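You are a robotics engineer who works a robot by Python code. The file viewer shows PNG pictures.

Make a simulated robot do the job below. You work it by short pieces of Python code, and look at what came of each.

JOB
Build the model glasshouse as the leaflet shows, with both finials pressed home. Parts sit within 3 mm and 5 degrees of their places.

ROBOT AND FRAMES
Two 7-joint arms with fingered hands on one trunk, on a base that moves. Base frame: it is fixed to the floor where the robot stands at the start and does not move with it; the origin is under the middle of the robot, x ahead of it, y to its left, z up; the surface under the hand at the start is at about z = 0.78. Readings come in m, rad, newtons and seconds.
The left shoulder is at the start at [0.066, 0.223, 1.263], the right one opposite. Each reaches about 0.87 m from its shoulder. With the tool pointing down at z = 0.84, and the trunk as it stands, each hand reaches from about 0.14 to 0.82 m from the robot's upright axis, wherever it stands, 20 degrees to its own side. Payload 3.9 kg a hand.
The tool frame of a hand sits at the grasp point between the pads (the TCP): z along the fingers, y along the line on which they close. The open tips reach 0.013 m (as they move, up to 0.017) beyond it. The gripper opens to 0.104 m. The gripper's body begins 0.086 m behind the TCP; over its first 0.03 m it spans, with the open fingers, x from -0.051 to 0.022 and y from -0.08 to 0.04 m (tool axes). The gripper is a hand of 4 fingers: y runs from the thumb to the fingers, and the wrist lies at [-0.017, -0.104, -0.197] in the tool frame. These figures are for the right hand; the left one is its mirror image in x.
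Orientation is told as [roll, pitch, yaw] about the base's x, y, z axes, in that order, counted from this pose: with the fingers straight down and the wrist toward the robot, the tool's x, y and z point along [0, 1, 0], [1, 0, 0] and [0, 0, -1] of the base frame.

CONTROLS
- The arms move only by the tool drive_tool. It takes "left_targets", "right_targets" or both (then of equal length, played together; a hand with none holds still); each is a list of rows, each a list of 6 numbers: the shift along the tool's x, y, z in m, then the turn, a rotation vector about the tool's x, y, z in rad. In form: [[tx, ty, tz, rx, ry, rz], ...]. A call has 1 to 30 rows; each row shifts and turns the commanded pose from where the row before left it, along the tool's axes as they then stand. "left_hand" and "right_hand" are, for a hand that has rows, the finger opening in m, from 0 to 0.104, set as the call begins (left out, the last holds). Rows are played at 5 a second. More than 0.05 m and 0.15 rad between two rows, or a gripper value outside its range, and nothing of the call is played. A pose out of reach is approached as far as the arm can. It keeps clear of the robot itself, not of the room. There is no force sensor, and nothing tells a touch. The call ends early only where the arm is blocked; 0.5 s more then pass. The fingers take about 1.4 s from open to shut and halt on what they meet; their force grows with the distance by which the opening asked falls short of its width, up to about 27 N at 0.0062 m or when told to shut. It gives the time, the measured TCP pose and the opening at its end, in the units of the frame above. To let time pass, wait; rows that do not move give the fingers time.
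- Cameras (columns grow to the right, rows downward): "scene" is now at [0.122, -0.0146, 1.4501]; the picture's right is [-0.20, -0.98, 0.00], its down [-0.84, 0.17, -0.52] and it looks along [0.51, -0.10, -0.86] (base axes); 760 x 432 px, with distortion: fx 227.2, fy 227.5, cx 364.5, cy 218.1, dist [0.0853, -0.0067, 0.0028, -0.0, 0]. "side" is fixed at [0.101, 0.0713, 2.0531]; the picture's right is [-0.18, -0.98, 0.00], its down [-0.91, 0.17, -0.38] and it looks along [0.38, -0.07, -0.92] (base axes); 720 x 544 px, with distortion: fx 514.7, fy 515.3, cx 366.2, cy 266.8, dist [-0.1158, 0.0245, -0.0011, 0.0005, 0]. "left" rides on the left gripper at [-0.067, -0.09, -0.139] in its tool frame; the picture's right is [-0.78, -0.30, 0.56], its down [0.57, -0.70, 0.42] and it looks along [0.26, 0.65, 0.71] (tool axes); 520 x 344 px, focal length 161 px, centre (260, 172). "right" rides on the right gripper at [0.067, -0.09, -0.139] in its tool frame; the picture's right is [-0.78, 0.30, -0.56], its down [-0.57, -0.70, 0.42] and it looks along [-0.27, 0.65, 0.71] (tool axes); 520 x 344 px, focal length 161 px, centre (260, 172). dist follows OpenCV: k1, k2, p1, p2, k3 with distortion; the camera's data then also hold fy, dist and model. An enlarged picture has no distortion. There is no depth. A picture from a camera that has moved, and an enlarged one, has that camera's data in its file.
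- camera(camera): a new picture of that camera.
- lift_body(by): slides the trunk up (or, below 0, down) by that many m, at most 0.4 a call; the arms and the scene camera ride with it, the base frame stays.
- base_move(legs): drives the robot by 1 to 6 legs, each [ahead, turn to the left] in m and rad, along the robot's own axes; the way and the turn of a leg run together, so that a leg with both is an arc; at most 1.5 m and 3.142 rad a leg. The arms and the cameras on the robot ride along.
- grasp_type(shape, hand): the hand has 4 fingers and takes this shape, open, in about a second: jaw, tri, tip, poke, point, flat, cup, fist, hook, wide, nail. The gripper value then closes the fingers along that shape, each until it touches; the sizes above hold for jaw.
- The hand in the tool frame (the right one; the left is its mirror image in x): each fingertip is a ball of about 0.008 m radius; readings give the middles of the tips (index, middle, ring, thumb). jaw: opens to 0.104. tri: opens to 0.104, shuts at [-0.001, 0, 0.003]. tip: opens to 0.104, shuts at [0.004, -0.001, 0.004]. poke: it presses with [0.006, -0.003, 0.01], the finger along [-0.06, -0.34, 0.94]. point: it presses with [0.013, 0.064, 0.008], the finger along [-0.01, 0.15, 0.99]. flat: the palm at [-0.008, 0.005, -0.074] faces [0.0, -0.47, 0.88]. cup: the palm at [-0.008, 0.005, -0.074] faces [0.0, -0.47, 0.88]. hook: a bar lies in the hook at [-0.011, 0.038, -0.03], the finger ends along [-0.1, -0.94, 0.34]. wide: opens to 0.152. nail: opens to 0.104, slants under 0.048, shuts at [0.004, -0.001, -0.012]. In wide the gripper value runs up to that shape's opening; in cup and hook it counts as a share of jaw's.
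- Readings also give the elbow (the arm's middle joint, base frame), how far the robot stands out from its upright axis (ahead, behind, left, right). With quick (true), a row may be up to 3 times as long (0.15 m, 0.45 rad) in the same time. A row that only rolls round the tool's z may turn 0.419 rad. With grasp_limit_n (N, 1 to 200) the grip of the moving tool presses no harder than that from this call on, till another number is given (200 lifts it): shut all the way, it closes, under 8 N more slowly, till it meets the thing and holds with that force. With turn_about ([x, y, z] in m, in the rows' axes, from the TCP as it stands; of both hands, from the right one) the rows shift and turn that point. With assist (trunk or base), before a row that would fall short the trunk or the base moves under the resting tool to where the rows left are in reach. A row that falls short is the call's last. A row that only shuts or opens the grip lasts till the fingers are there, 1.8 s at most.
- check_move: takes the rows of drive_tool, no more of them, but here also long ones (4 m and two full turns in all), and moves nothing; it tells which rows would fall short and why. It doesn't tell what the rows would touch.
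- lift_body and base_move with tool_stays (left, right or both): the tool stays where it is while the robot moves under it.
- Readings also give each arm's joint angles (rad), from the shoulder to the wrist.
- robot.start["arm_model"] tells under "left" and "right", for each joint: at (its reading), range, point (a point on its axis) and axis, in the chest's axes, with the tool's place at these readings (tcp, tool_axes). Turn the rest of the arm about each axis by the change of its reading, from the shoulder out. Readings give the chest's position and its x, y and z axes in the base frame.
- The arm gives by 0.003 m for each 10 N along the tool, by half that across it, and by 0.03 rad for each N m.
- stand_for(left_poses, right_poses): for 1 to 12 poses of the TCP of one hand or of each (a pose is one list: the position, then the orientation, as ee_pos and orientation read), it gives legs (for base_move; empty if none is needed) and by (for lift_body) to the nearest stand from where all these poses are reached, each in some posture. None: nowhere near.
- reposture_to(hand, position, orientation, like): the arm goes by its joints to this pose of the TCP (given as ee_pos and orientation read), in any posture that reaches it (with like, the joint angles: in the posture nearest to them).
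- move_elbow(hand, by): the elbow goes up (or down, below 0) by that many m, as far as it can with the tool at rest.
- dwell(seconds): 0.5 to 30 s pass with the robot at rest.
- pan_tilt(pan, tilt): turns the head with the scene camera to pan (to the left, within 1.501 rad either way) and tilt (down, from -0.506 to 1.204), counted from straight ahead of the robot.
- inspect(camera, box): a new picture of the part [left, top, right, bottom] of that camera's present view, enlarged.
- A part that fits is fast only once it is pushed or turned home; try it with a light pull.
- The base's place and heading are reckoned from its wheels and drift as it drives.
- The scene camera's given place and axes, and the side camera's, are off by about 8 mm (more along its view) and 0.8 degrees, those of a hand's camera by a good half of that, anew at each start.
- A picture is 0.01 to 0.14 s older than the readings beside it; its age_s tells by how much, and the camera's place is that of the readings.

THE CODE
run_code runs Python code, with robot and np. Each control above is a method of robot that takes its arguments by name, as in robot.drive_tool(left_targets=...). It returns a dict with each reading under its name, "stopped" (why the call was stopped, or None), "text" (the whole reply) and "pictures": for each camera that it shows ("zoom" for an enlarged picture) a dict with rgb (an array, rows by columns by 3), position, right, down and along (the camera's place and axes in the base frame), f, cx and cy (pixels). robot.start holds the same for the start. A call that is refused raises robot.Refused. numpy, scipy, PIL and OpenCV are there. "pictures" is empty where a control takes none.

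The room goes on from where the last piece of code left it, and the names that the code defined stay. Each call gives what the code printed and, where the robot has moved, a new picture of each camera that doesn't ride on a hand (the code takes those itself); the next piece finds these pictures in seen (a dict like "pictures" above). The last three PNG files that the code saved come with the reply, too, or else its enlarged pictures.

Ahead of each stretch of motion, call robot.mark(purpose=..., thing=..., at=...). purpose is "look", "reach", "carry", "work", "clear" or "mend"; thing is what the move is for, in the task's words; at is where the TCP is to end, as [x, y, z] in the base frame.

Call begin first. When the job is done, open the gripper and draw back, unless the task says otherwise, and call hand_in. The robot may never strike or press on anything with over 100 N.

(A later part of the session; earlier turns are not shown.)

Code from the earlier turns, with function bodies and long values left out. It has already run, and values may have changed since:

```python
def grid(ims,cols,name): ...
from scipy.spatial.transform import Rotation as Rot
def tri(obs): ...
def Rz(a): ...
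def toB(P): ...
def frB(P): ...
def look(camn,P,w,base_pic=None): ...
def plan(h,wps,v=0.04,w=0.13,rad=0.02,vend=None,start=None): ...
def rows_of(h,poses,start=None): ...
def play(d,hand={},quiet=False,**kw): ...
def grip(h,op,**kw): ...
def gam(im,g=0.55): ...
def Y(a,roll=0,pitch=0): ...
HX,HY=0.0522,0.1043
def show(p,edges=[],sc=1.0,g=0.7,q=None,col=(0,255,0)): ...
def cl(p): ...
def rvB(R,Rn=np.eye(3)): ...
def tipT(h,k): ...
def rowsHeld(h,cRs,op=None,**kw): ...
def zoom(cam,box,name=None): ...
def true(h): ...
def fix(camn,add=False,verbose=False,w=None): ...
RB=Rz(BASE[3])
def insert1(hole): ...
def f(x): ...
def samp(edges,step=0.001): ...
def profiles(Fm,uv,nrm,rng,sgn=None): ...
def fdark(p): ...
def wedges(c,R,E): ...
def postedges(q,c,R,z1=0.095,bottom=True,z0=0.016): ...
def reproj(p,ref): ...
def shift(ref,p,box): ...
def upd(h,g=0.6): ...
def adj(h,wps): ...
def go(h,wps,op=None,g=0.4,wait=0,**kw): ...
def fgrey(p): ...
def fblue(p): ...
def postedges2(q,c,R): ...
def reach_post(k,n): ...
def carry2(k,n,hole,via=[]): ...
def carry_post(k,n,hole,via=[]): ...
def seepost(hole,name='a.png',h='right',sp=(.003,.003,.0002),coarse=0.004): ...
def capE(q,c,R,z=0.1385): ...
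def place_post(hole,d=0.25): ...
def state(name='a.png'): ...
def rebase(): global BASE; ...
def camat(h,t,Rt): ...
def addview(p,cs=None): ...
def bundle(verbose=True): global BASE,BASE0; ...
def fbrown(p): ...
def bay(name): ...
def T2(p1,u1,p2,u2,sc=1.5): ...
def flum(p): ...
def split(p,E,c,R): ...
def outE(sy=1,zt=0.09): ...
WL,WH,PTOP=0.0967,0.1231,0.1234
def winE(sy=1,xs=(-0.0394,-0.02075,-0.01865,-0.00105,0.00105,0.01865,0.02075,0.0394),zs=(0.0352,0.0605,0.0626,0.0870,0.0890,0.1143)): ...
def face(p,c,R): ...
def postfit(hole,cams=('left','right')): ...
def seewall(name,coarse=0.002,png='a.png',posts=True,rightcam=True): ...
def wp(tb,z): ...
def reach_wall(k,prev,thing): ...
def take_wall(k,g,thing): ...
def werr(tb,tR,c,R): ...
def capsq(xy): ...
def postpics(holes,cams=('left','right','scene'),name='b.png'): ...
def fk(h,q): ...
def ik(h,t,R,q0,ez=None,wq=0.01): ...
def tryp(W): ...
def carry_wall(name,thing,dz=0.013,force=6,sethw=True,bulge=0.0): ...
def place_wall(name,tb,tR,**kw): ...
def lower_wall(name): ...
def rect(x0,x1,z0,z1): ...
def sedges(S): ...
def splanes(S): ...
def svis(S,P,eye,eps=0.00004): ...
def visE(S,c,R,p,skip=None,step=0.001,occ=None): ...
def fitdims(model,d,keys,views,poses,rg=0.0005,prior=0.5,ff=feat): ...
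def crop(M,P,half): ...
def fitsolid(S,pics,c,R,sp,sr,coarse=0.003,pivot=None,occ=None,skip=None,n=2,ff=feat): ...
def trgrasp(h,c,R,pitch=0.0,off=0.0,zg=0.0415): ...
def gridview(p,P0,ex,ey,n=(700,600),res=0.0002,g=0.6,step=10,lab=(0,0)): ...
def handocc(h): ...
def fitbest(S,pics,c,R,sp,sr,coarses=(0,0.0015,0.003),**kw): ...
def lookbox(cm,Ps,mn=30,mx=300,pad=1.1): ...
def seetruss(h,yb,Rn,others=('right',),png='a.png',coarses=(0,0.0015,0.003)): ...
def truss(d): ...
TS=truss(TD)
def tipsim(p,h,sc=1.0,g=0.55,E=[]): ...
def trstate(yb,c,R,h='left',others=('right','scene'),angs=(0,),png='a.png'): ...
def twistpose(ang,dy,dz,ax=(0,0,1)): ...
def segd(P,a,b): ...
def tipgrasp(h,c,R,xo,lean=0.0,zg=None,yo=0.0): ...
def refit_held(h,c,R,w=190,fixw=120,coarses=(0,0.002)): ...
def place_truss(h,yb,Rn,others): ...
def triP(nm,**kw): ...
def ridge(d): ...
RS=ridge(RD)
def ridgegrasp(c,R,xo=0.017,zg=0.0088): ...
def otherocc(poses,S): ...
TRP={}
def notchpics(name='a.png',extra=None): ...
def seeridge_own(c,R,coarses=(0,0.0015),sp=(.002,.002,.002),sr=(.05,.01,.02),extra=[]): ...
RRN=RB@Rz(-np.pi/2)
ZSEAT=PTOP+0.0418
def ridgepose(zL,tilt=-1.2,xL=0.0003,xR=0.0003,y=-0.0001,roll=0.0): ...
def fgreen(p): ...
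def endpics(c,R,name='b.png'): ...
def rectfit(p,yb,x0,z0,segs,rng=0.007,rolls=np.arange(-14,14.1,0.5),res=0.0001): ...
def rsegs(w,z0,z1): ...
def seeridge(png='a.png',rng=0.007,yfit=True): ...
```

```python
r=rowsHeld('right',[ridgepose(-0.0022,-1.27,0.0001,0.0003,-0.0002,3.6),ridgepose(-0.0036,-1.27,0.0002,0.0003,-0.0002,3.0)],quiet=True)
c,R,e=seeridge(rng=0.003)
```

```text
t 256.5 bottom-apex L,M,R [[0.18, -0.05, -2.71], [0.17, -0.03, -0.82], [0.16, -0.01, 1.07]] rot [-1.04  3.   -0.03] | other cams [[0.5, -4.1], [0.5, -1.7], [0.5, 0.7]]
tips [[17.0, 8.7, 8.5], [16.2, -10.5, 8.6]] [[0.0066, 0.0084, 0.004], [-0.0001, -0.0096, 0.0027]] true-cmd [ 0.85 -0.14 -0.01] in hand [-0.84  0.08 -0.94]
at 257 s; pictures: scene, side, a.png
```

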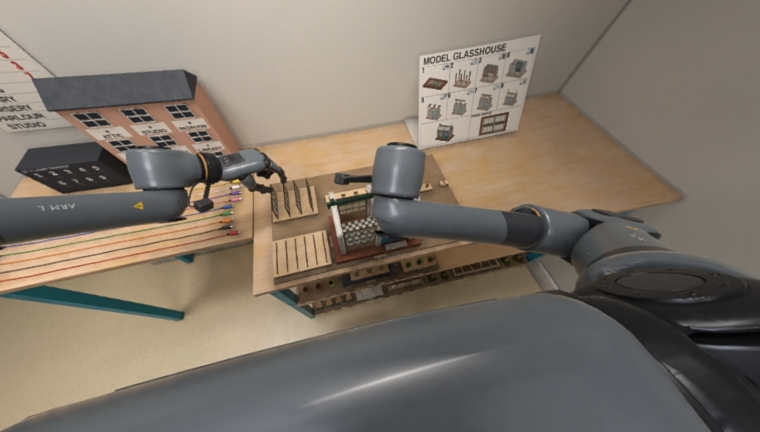

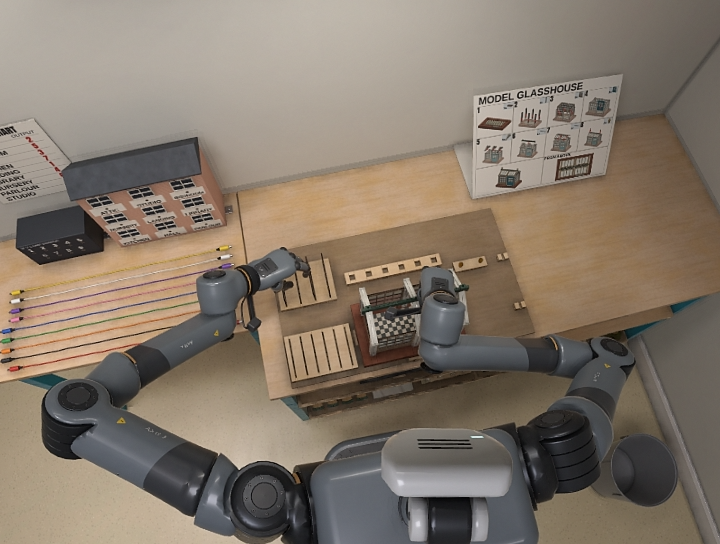

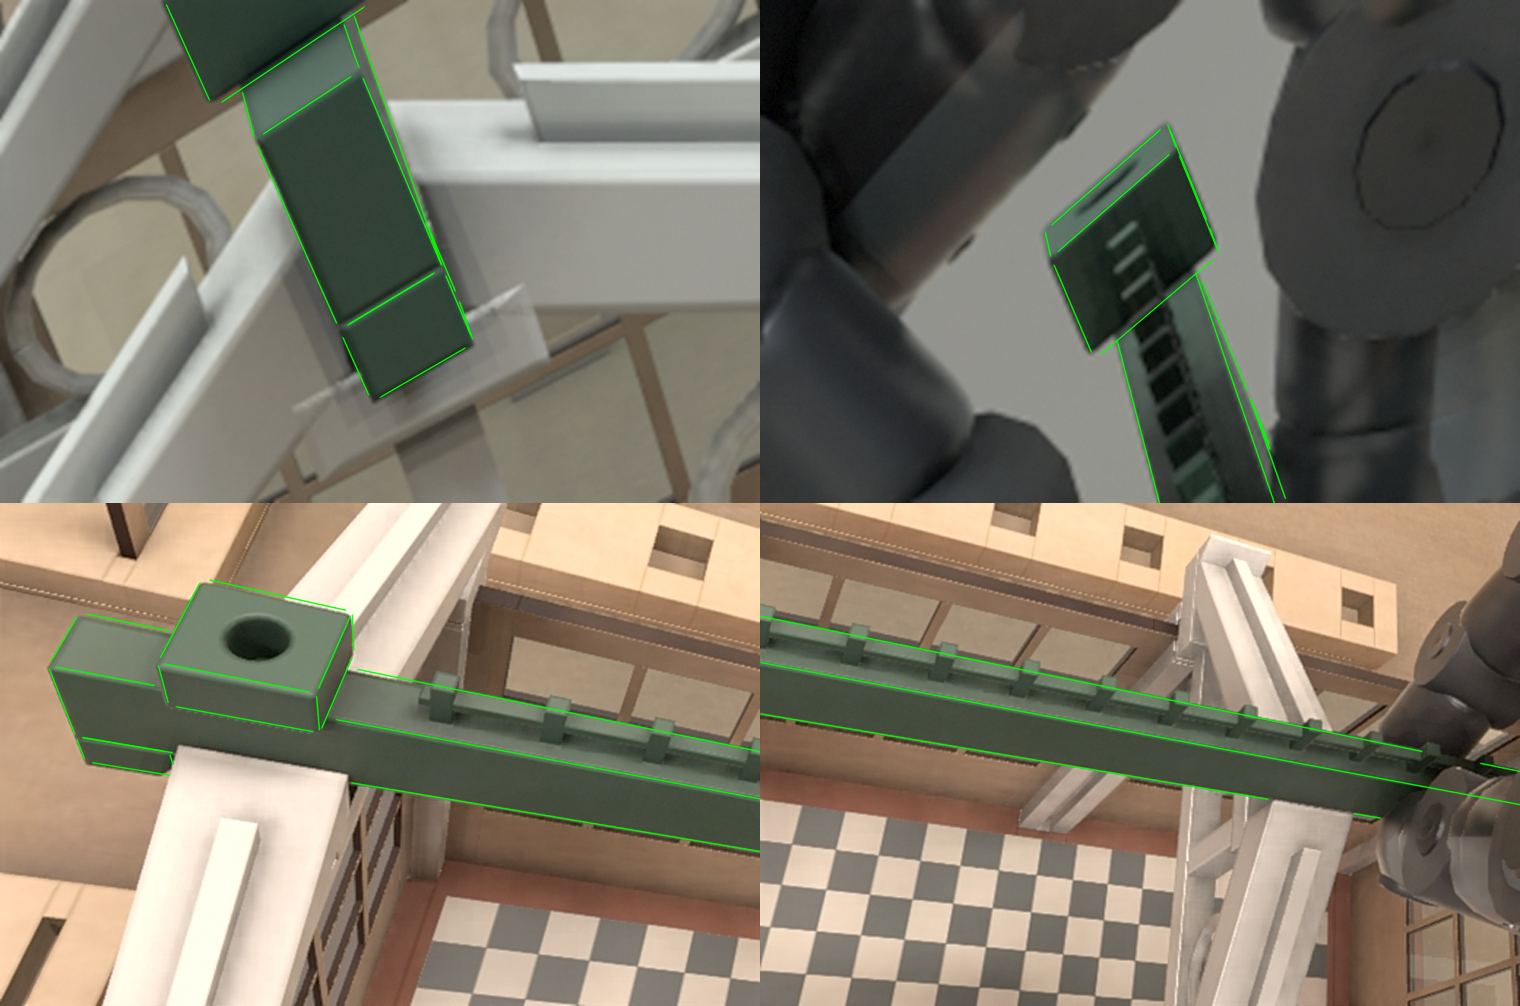

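```python
r=rowsHeld('right',[ridgepose(-0.0042,-0.9,0.0003,0.0003,-0.0001,2.0),ridgepose(-0.0055,-0.6,0.0003,0.0003,-0.0001,1.0)],quiet=True)
c,R,e=seeridge(rng=0.003)
if e[:,2].max()<-0.0022:
    r=rowsHeld('right',[ridgepose(-0.0075,-0.3,0.0003,0.0003,-0.0001,0.3),ridgepose(-0.0092,-0.1,0.0003,0.0003,-0.0001,0),ridgepose(-0.0106,0,0.0003,0.0003,-0.0001,0)],quiet=True)
    c,R,e=seeridge(rng=0.003)
```

```text
t 257.2 bottom-apex L,M,R [[0.07, -0.68, -7.1], [0.15, -0.66, -5.06], [0.24, -0.64, -3.01]] rot [-1.12  1.5   0.03] | other cams [[0.3, -8.1], [0.6, -5.8], [0.9, -3.5]]
tips [[17.2, 8.5, 8.7], [16.4, -10.7, 8.6]] [[0.0066, 0.0084, 0.004], [-0.0001, -0.0096, 0.0027]] true-cmd [ 0.66 -0.78 -0.4 ] in hand [-0.61 -0.47 -0.99]
t 258.3 bottom-apex L,M,R [[1.08, 0.39, -10.16], [0.89, 0.39, -9.98], [0.7, 0.39, -9.8]] rot [-0.1 -0.5 -0.1] | other cams [[1.1, -10.9], [1.3, -10.6], [1.4, -10.4]]
tips [[16.9, 8.5, 8.5], [16.2, -10.7, 8.6]] [[0.0066, 0.0084, 0.004], [-0.0001, -0.0096, 0.0027]] true-cmd [ 1.12 -0.03  0.18] in hand [-0.92 -0.29 -0.84]
at 258 s; pictures: scene, side, a.png
```

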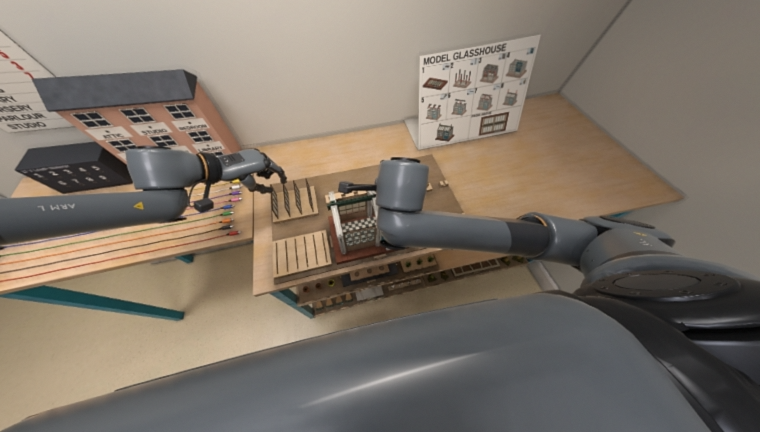

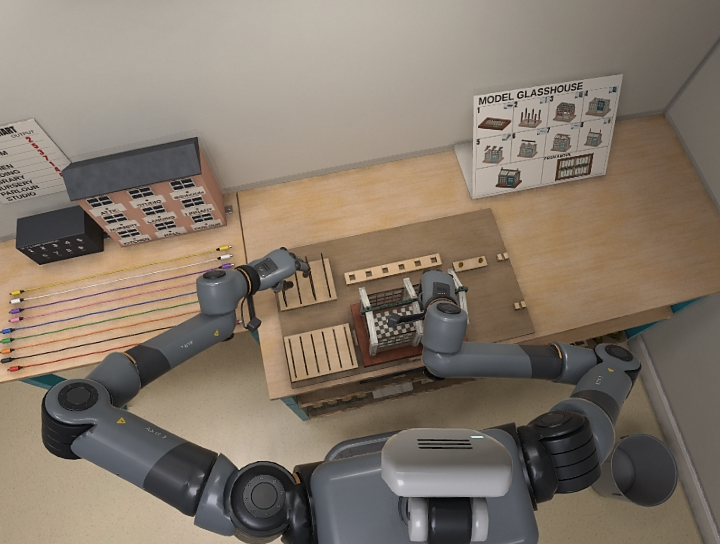

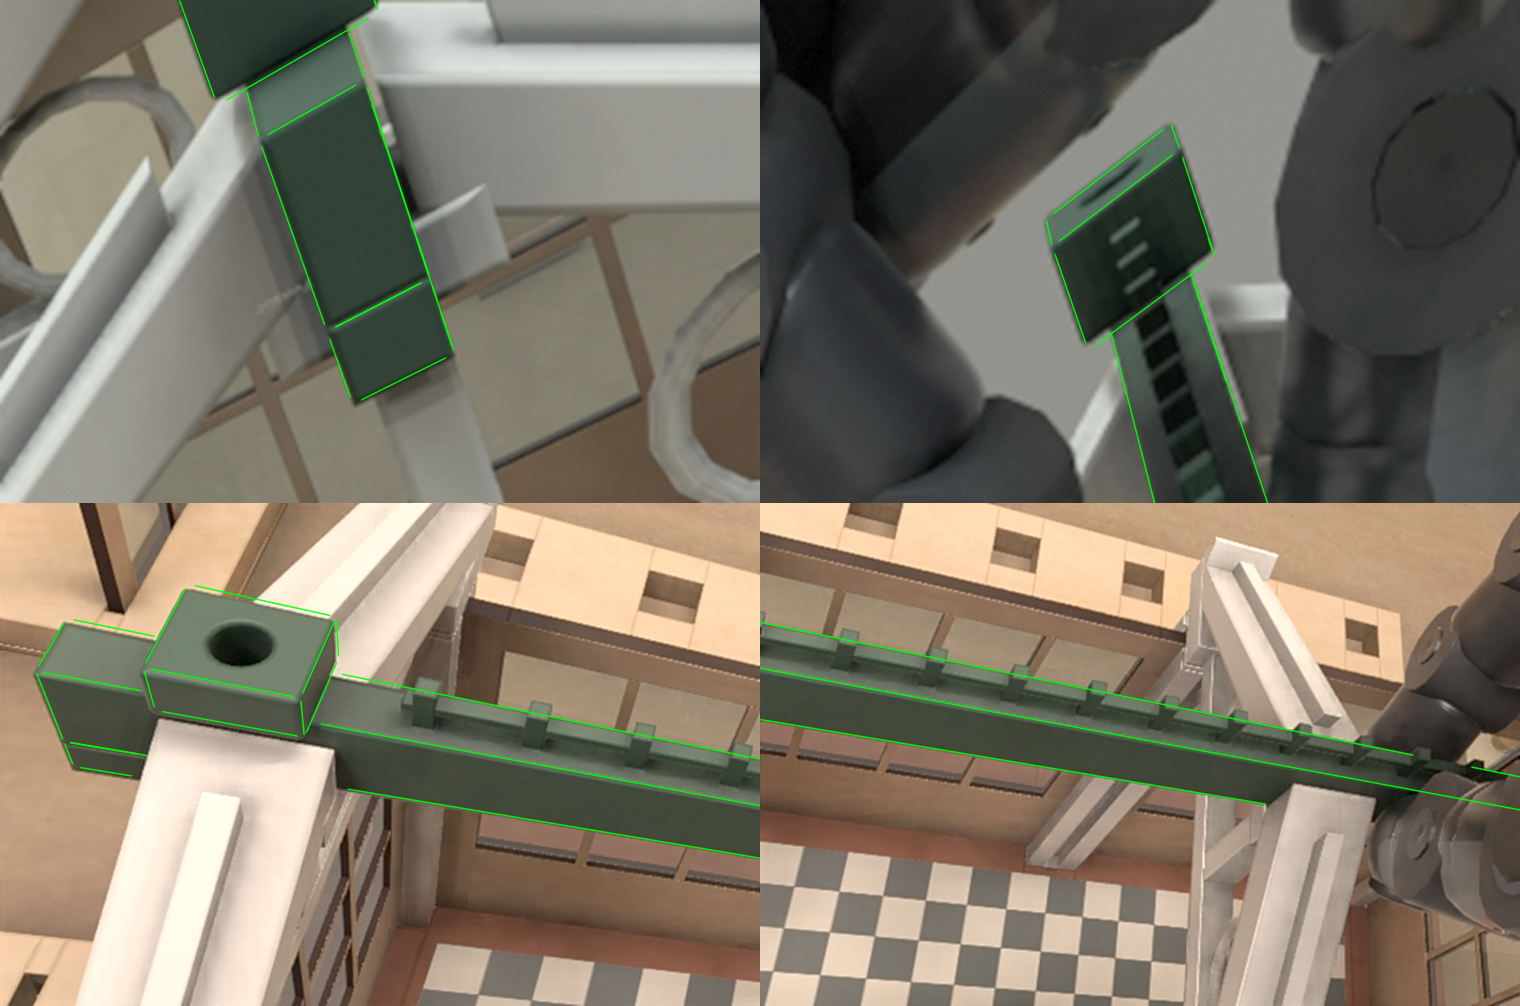

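```python
robot.mark(purpose='clear',thing='ridge beam',at=(true('right')[0]+[0,0,0.045]).tolist())
r=grip('right',0.014);print(r['right_fingertips'])
c,R,e=seeridge(rng=0.003,png='b.png')
RRP=Y(np.radians(62),0,-0.30);TRPK=frB([0.0,-0.325,0.26])-RRP@np.array([0.067,-0.09,-0.139]);print(TRPK)
tp=[R.T@(tipT('right',k_)-c)*1e3 for k_ in(0,3)]
if e[:,2].max()<-0.009 and min(abs(tp[0][1]),abs(tp[1][1]))>12:
    p=true('right')[0];upd('right',0.5)
    W=[(p+[0,0,0.05],None),(np.r_[TRPK[:2]+[-0.03,0.04],p[2]+0.055],RRP),(TRPK,RRP)]
    ps=plan('right',adj('right',W),v=0.035,w=0.14,rad=0.016)
    rr=robot.check_move(right_targets=rows_of('right',ps));print(rr['text'][:60])
    robot.mark(purpose='clear',thing='ridge beam',at=TRPK.tolist())
    if 'every row' in rr['text']: r=play({'right':ps})
    fix('right',w=110,verbose=True);fix('left',w=110,verbose=True);fix('side');fix('scene');rebase()
    grid([show(look('right',frB([0,-0.05,0.13]),190),[],1.45),show(look('left',frB([0,0.05,0.13]),190),[],1.45),show(look('scene',frB([0,0,0.13]),110),[]),show(look('side',frB([0,0,0.13]),150),[])],2,'a.png')
```

```text
right t 259.6 pos [ 0.437  -0.1268  0.9904] ori [ 0.073 -0.049 -0.356] err mm [ 0.9 -1.3  1. ] w 0.0126 stop None
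[[0.0088, 0.0145, 0.0033], [-0.0111, -0.0036, -0.0451], [-0.0299, -0.0063, -0.0548], [-0.0003, -0.0159, 0.0025]]
t 259.6 bottom-apex L,M,R [[0.61, 1.25, -10.6], [0.59, 1.25, -10.42], [0.58, 1.25, -10.24]] rot [-0.1   0.   -0.01] | other cams [[1.6, -12.2], [1.3, -11.5], [1.0, -10.8]]
tips [[18.0, 15.6, 10.1], [14.6, -16.0, 8.7]] [[0.0088, 0.0145, 0.0033], [-0.0003, -0.0159, 0.0025]] true-cmd [1.54 0.15 0.04] in hand [-0.49 -0.46 -0.93]
[ 0.5665 -0.3451  0.9658]
every row is in reach
right fingertips at the last pose, as 
right t 263.5 pos [ 0.5647 -0.3457  0.9654] ori [ 0.001 -0.304  1.121] err mm [-0.1 -0.6 -0.7] w 0.0127 stop None
right 144 fix mm/mrad [-0.  -0.4  0.3 -0.3  0.   0. ] rms 0.32
left 142 fix mm/mrad [-0.7  0.3 -0.2 -0.5 -0.2  0.2] rms 0.35
base shift [0.4137 0.1548 0.4296] 70 0.5722597790996574
at 263 s; pictures: scene, side, b.png, a.png
```

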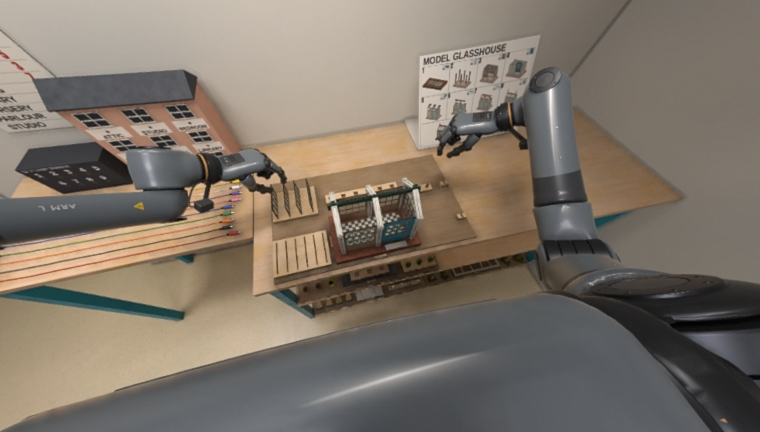

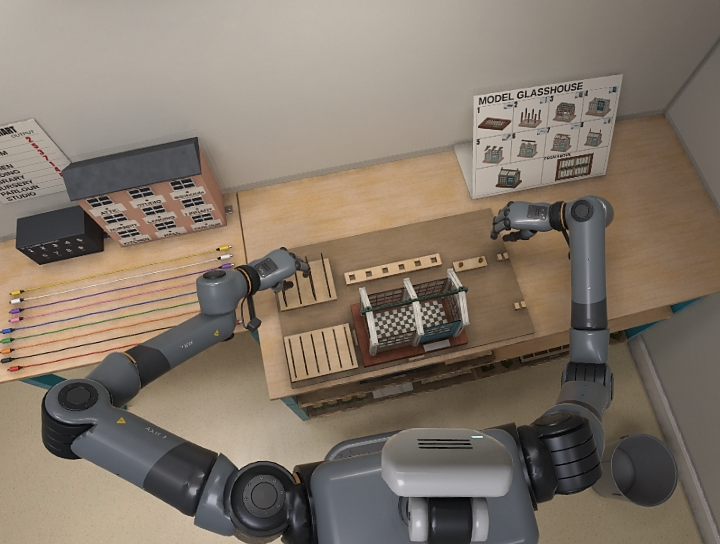

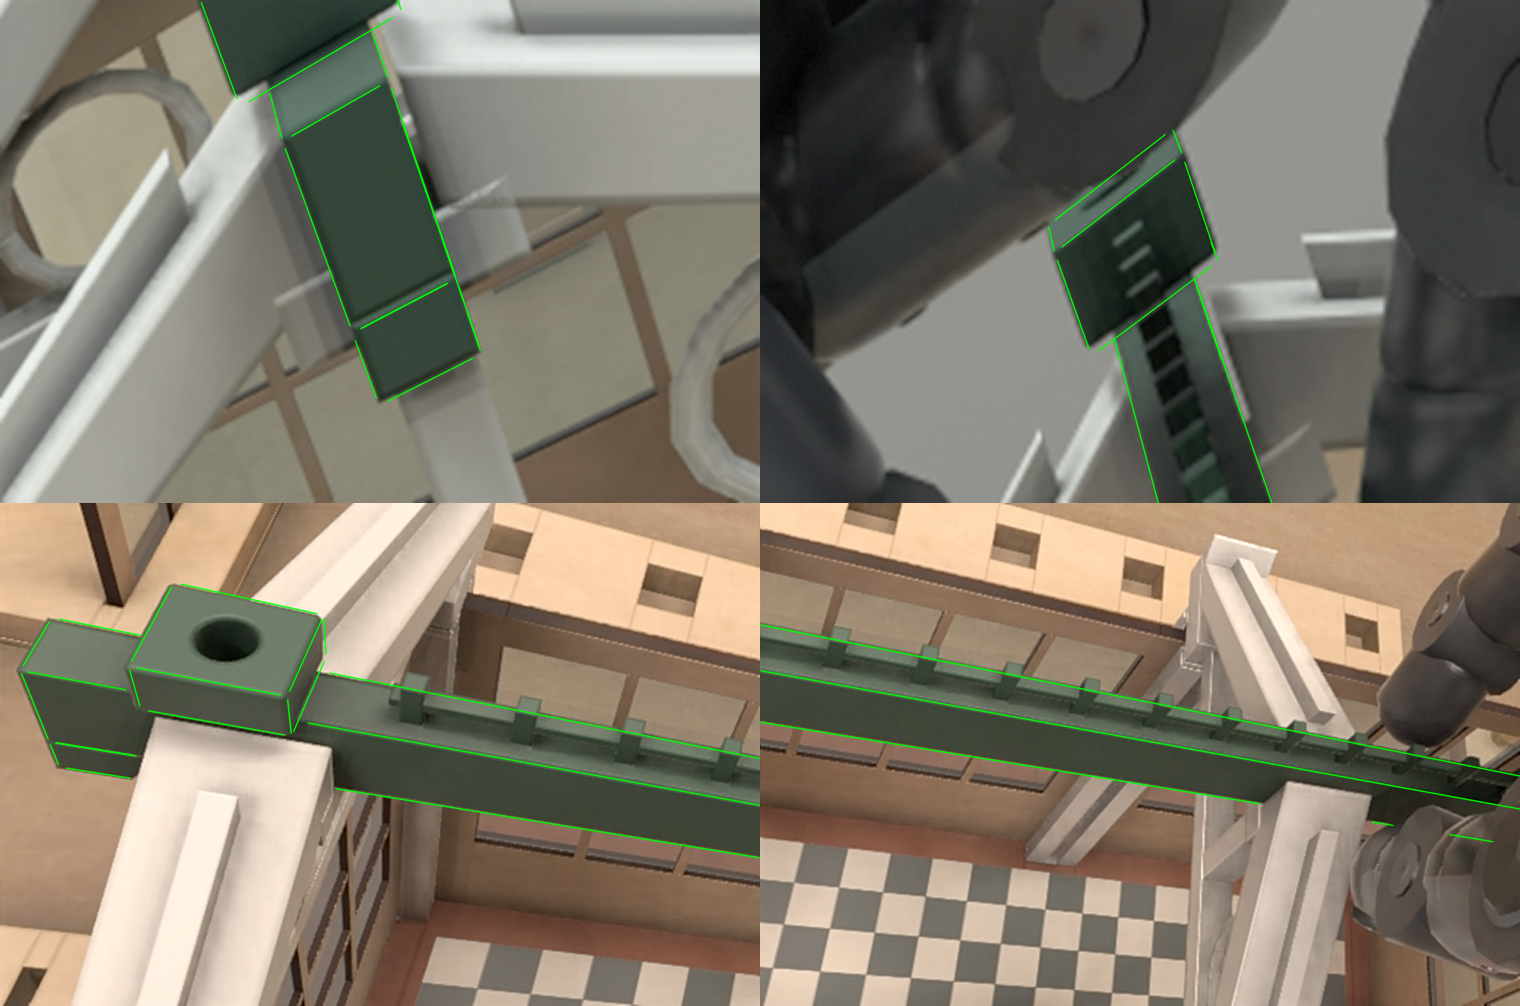

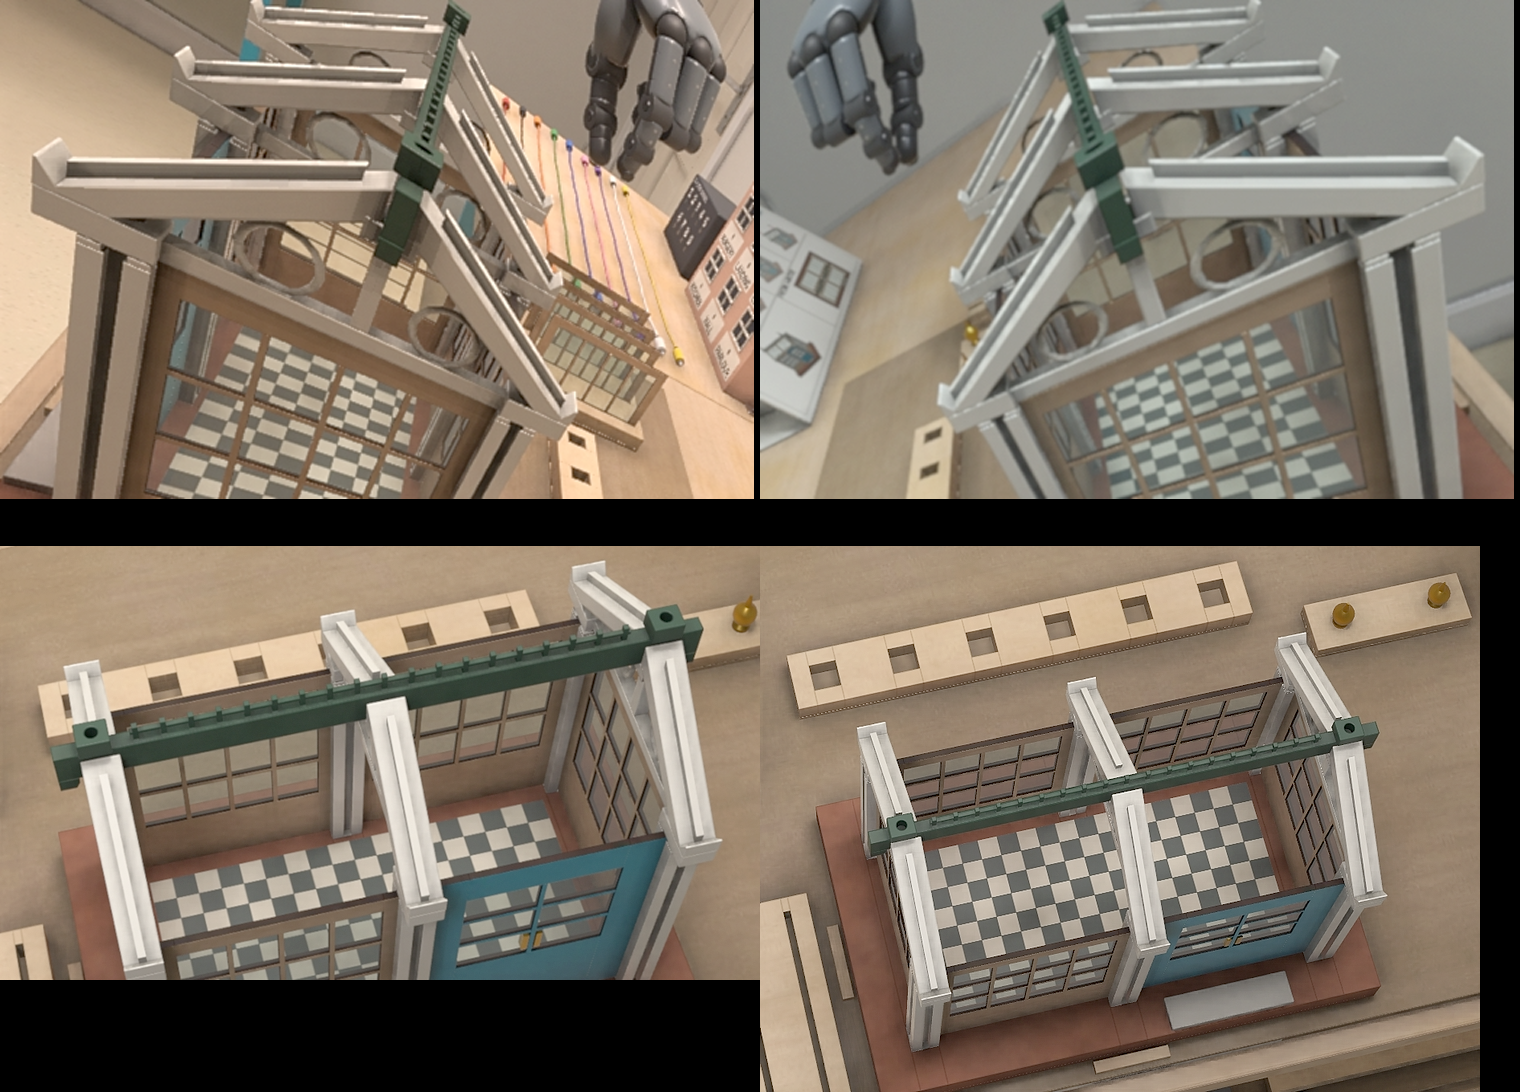

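```python
def measure_frame(cams=('left','right','scene','side'),extra_occ=None,ridge_too=True):
    global RIDP
    for yb in (HY,0,-HY):
        c,R=TRP[yb];o1=otherocc([TRP[y_] for y_ in(HY,0,-HY) if y_!=yb],TS);o2=otherocc([RIDP],RS)
        oc=lambda W,q:o1(W,q)&o2(W,q)
        P_=[lookbox(o_,[c+R@v_ for v_ in([-.07,0,0],[.07,0,0],[-.07,0,.012],[.07,0,.012],[0,0,.052])]) for o_ in cams]
        c,R,sd,inl=fitsolid(TS,P_,c,R,(.001,.001,.001),(.02,.01,.02),coarse=0.001,occ=oc);TRP[yb]=(c,R)
        print('truss',np.round((toB(c)-[0,yb,PTOP])*1e3,2),np.round(np.degrees(rvB(R)),2),'rib y at near/far eave, apex',np.round([(toB(c+R@v_)[1]-yb)*1e3 for v_ in([-.06,0,.013],[.06,0,.013],[0,0,.05])],2),inl)
    if ridge_too:
        c,R=RIDP;oc=otherocc(list(TRP.values()),TS)
        P_=[look(cm,c+R@[x_,0,0.01],w_) for cm,w_ in(('scene',50),('side',66)) if cm in cams for x_ in(-0.08,0.08)]+[look(cm,c+R@[x_,0,0.01],44) for cm,x_ in(('left',-0.11),('right',0.11)) if cm in cams]
        c,R,sd,inl=fitsolid(RS,P_,c,R,(.001,.001,.001),(.03,.005,.005),coarse=0.001,occ=oc);RIDP=(c,R)
        print('ridge',np.round((toB(c)-[0,0,ZSEAT])*1e3,2),np.round(np.degrees(rvB(R,Rz(-np.pi/2))),2),inl)
RIDP=(frB([0.0005,0.0008,ZSEAT]),RRN)
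measure_frame()
PL=look('left',frB([0.162,0.287,0.02]),170);PRr=look('right',frB([0.162,0.175,0.02]),50);PS=look('scene',frB([0.162,0.23,0.02]),66);PSd=look('side',frB([0.162,0.23,0.02]),90)
grid([show(PL,[],1.45),show(PRr,[],1.45),show(PS,[]),show(PSd,[])],2,'a.png')
grid([gam(zoom('side',[545,120,585,150])['rgb'],0.8),gam(zoom('side',[550,148,600,186])['rgb'],0.8),gam(zoom('side',[490,160,530,194])['rgb'],0.8),gam(zoom('side',[578,118,618,148])['rgb'],0.8)],2,'b.png')
```

```text
truss [ 0.19 -0.72  0.69] [ 0.08  0.09 -0.02] rib y at near/far eave, apex [-0.72 -0.76 -0.79] [(482, 1333), (354, 1068), (794, 903), (260, 1089)]
truss [0.03 0.6  0.64] [-0.04  0.06 -0.1 ] rib y at near/far eave, apex [0.71 0.51 0.64] [(301, 1114), (389, 1108), (740, 1180), (823, 1201)]
truss [0.11 0.34 0.56] [-0.07 -0.04 -0.51] rib y at near/far eave, apex [ 0.9  -0.18  0.41] [(283, 1049), (512, 1349), (764, 1232), (941, 1235)]
ridge [ 0.62  0.55 -0.24] [-0.06 -0.69 -0.02] [(184, 817), (247, 817), (310, 846), (311, 846), (82, 552), (142, 728)]
at 263 s; pictures: a.png, b.png
```

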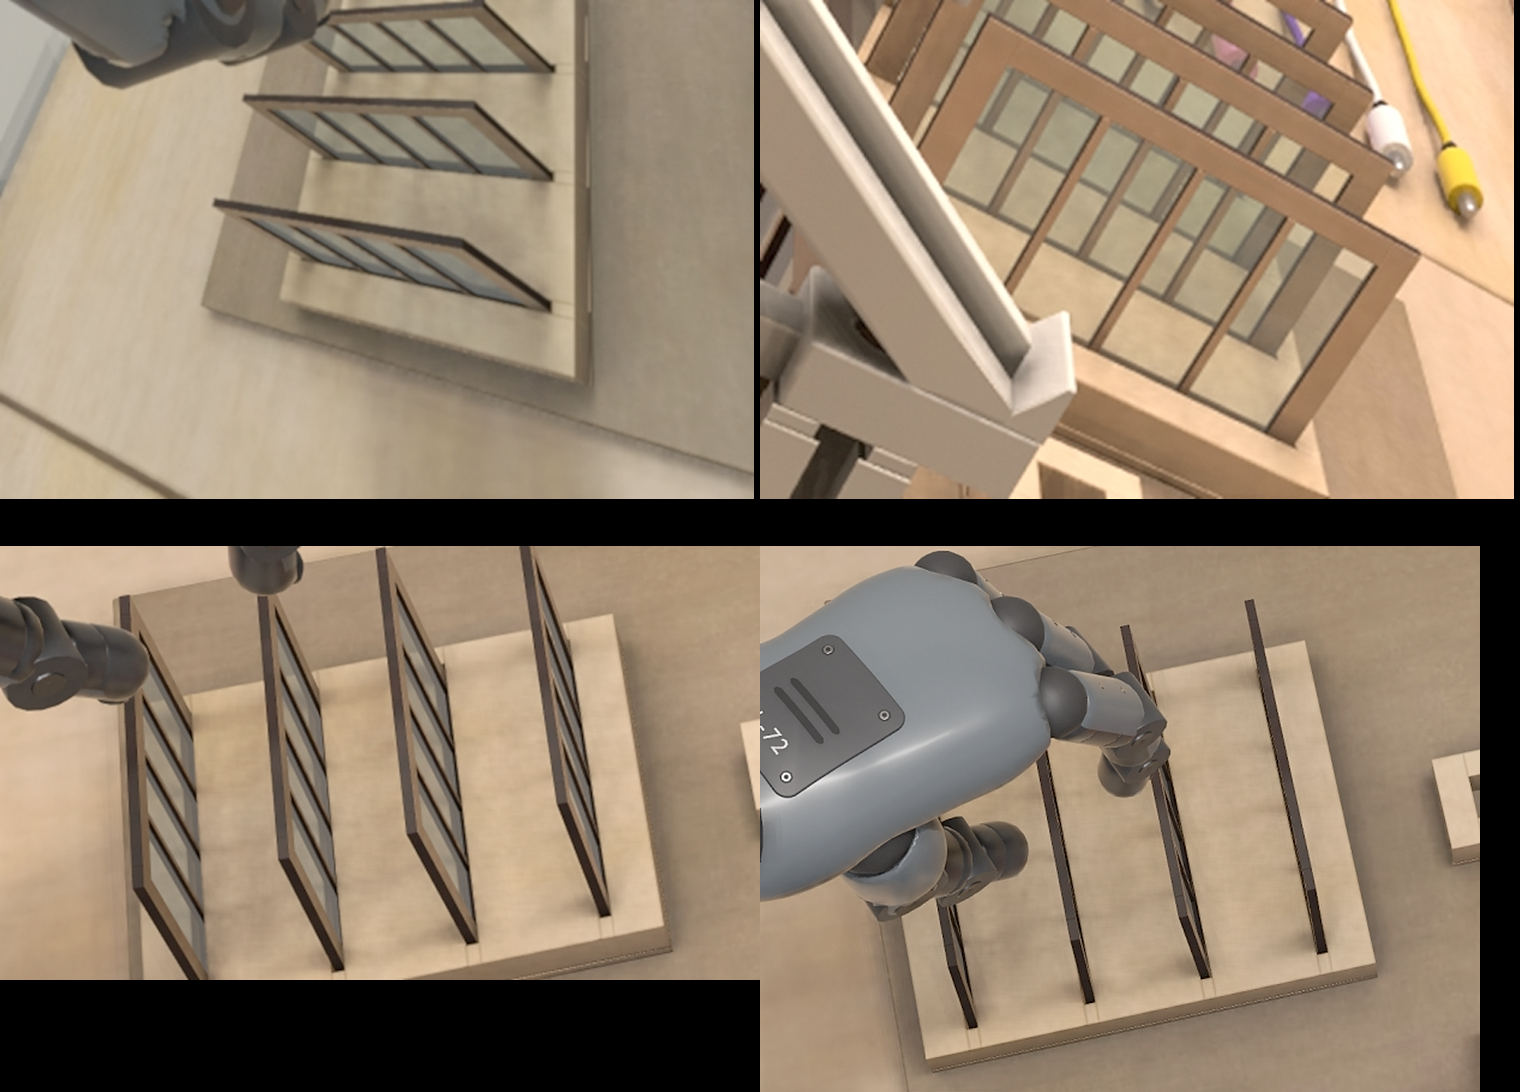

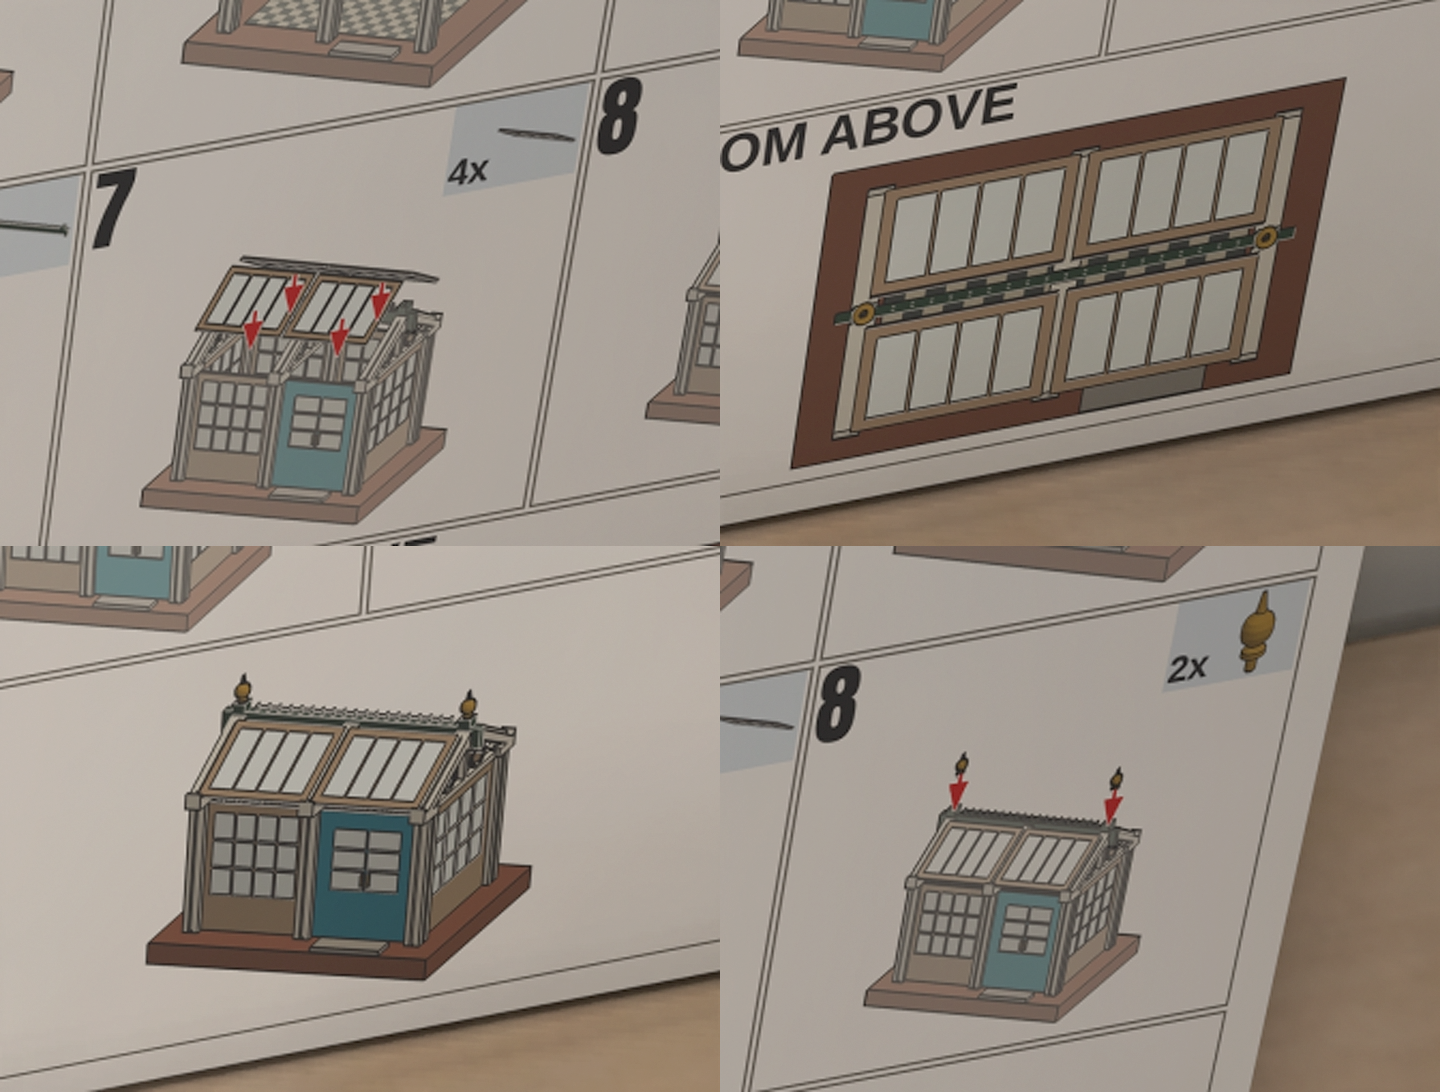

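```python
def tr3(l=None,s=None,d=None,r=None):
    obs=[]
    if l: obs.append((cl(PL),np.array(l)/1.45))
    if r: obs.append((cl(PRr),(np.array(r)-[760,0])/1.45))
    if s: obs.append((cl(PS),np.array(s,float)-[0,546]))
    if d: obs.append((cl(PSd),np.array(d,float)-[760,546]))
    X,e=tri(obs);print(np.round(toB(X)*1e3,1),np.round(np.array(e)*1e3,2));return X
tr3(l=(463,239),s=(138,890),d=(953,966));tr3(l=(216,202),s=(125,596))
tr3(l=(475,103),s=(284,859),d=(1075,940));tr3(l=(245,97),d=None,s=(262,568))
tr3(l=(480,5),s=(413,834),d=(1184,916));tr3(s=(381,549),d=(1125,626),r=(1392,167))
tr3(s=(561,804),d=(1312,889),r=(989,17));tr3(d=(1250,600),r=(1419,254))
grid([gridview(PRr,frB([0.162,0.1735,0.02]),RB[:,0],-RB[:,2],n=(1200,800),res=0.0001,lab=(162,20),step=5)],1,'a.png')
```

```text
[112.6 287.8  51.1] [0.47 0.6  0.25]
[213.7 288.1  49.4] [0.41 0.41]
[113.1 250.1  50.4] [0.09 0.1  0.12]
[214.6 249.9  49. ] [0.66 0.66]
[114.6 216.4  48.5] [0.72 0.31 0.43]
[214.1 216.5  48.9] [0.12 0.18 0.08]
[113.8 176.4  49.2] [0.05 0.27 0.25]
[213.7 176.1  49.8] [0.02 0.02]
at 263 s; pictures: a.png
```

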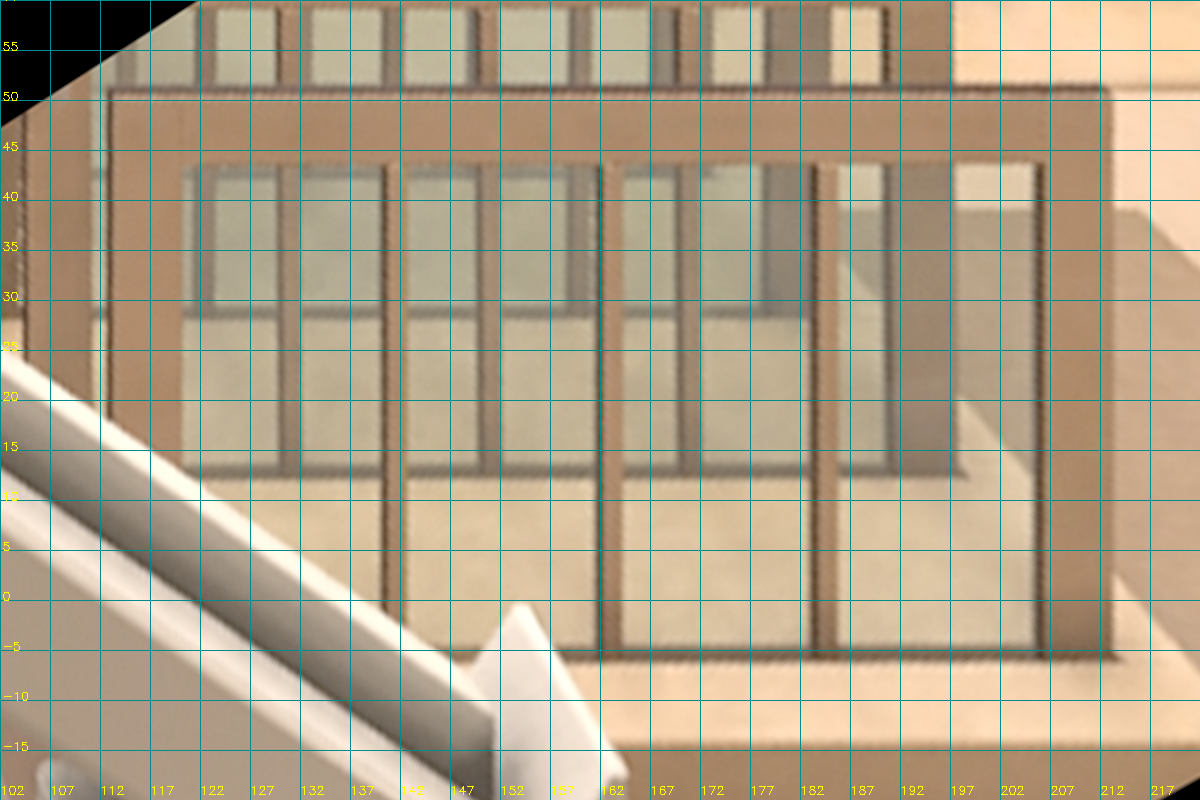

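```python
PD=dict(L=50.1,t=1.4,H=67.0,f=7.0,m=1.0,mx=21.5,mt=1.4)
def pane(d):
    L,H,f=d['L'],d['H'],d['f']
    P=[(rect(-L,-L+f,-H,0),d['t']),(rect(L-f,L,-H,0),d['t']),(rect(-L+f,L-f,-f,0),d['t']),(rect(-L+f,L-f,-H,-H+f),d['t'])]
    P+=[(rect(x-d['m'],x+d['m'],-H+f,-f),d['mt']) for x in(-d['mx'],0,d['mx'])]
    return [(np.array(p)*1e-3,-w*1e-3,w*1e-3) for p,w in P]
def panetop(d): # only the part above the rack
    d=dict(d);d['H']=52;S=pane(d);return S[:3]+S[4:]
poses=[[frB([0.1636,y_,0.0496]),RB@Rot.from_rotvec([-(y_-y0)/0.06,0,0]).as_matrix()] for y_,y0 in((0.2879,0.289),(0.250,0.2515),(0.2164,0.214),(0.1762,0.176))]
V=[]
for j,(c,R) in enumerate(poses):
    for cm,w_ in(('scene',48),('side',60),('left',120),('right',40)):
        if cm=='right' and j<3 or cm=='side' and j<3 or cm=='left' and j==3: continue
        V.append((look(cm,c-[0,0,0.015],w_),j))
d=dict(PD)
for rg in (0.001,0.0008,0.0006,0.0005): d,poses=fitdims(panetop,d,['L','t','f','m','mx','mt'],V,poses,rg=rg,prior=0.4)
print({k:round(float(v),2) for k,v in d.items()})
for c,R in poses: print(np.round(toB(c)*1e3,2),np.round(np.degrees(rvB(R)),2))
PP=poses;S=panetop(d)
grid([show(p,wedges(*poses[j],visE(S,*poses[j],p)),520/p['rgb'].shape[1],q=cl(p)) for p,j in V],3,'a.png')
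UP=lambda s:np.array([-s*np.cos(np.radians(35)),0,np.sin(np.radians(35))]);NR_=lambda s:np.array([s*np.sin(np.radians(35)),0,np.cos(np.radians(35))])
VP=lambda s,y:np.array([s*0.06378+0.0001,y,PTOP+0.0102])
ims=[]
for s,cm in((-1,'scene'),(1,'side')):
    for yb in(HY,0,-HY):
        P0=frB(VP(s,yb)+UP(s)*0.012+NR_(s)*0.00355);p=look(cm,P0,18 if cm=='scene' else 26)
        ims.append(gridview(p,P0,-RB[:,1],RB@UP(s)*s,n=(500,500),res=0.00005,step=2,g=1.0))
grid(ims,3,'b.png')
```

```text
{'L': 50.26, 't': 1.39, 'H': 67.0, 'f': 7.03, 'm': 0.92, 'mx': 21.64, 'mt': 1.28}
[164.33 288.34  49.07] [1.7  0.03 0.05]
[164.18 250.35  49.52] [ 1.74 -0.11  0.09]
[163.65 216.69  50.28] [-1.66  0.03  0.12]
[163.82 176.52  49.67] [-0.02  0.    0.12]
at 263 s; pictures: a.png, b.png
```

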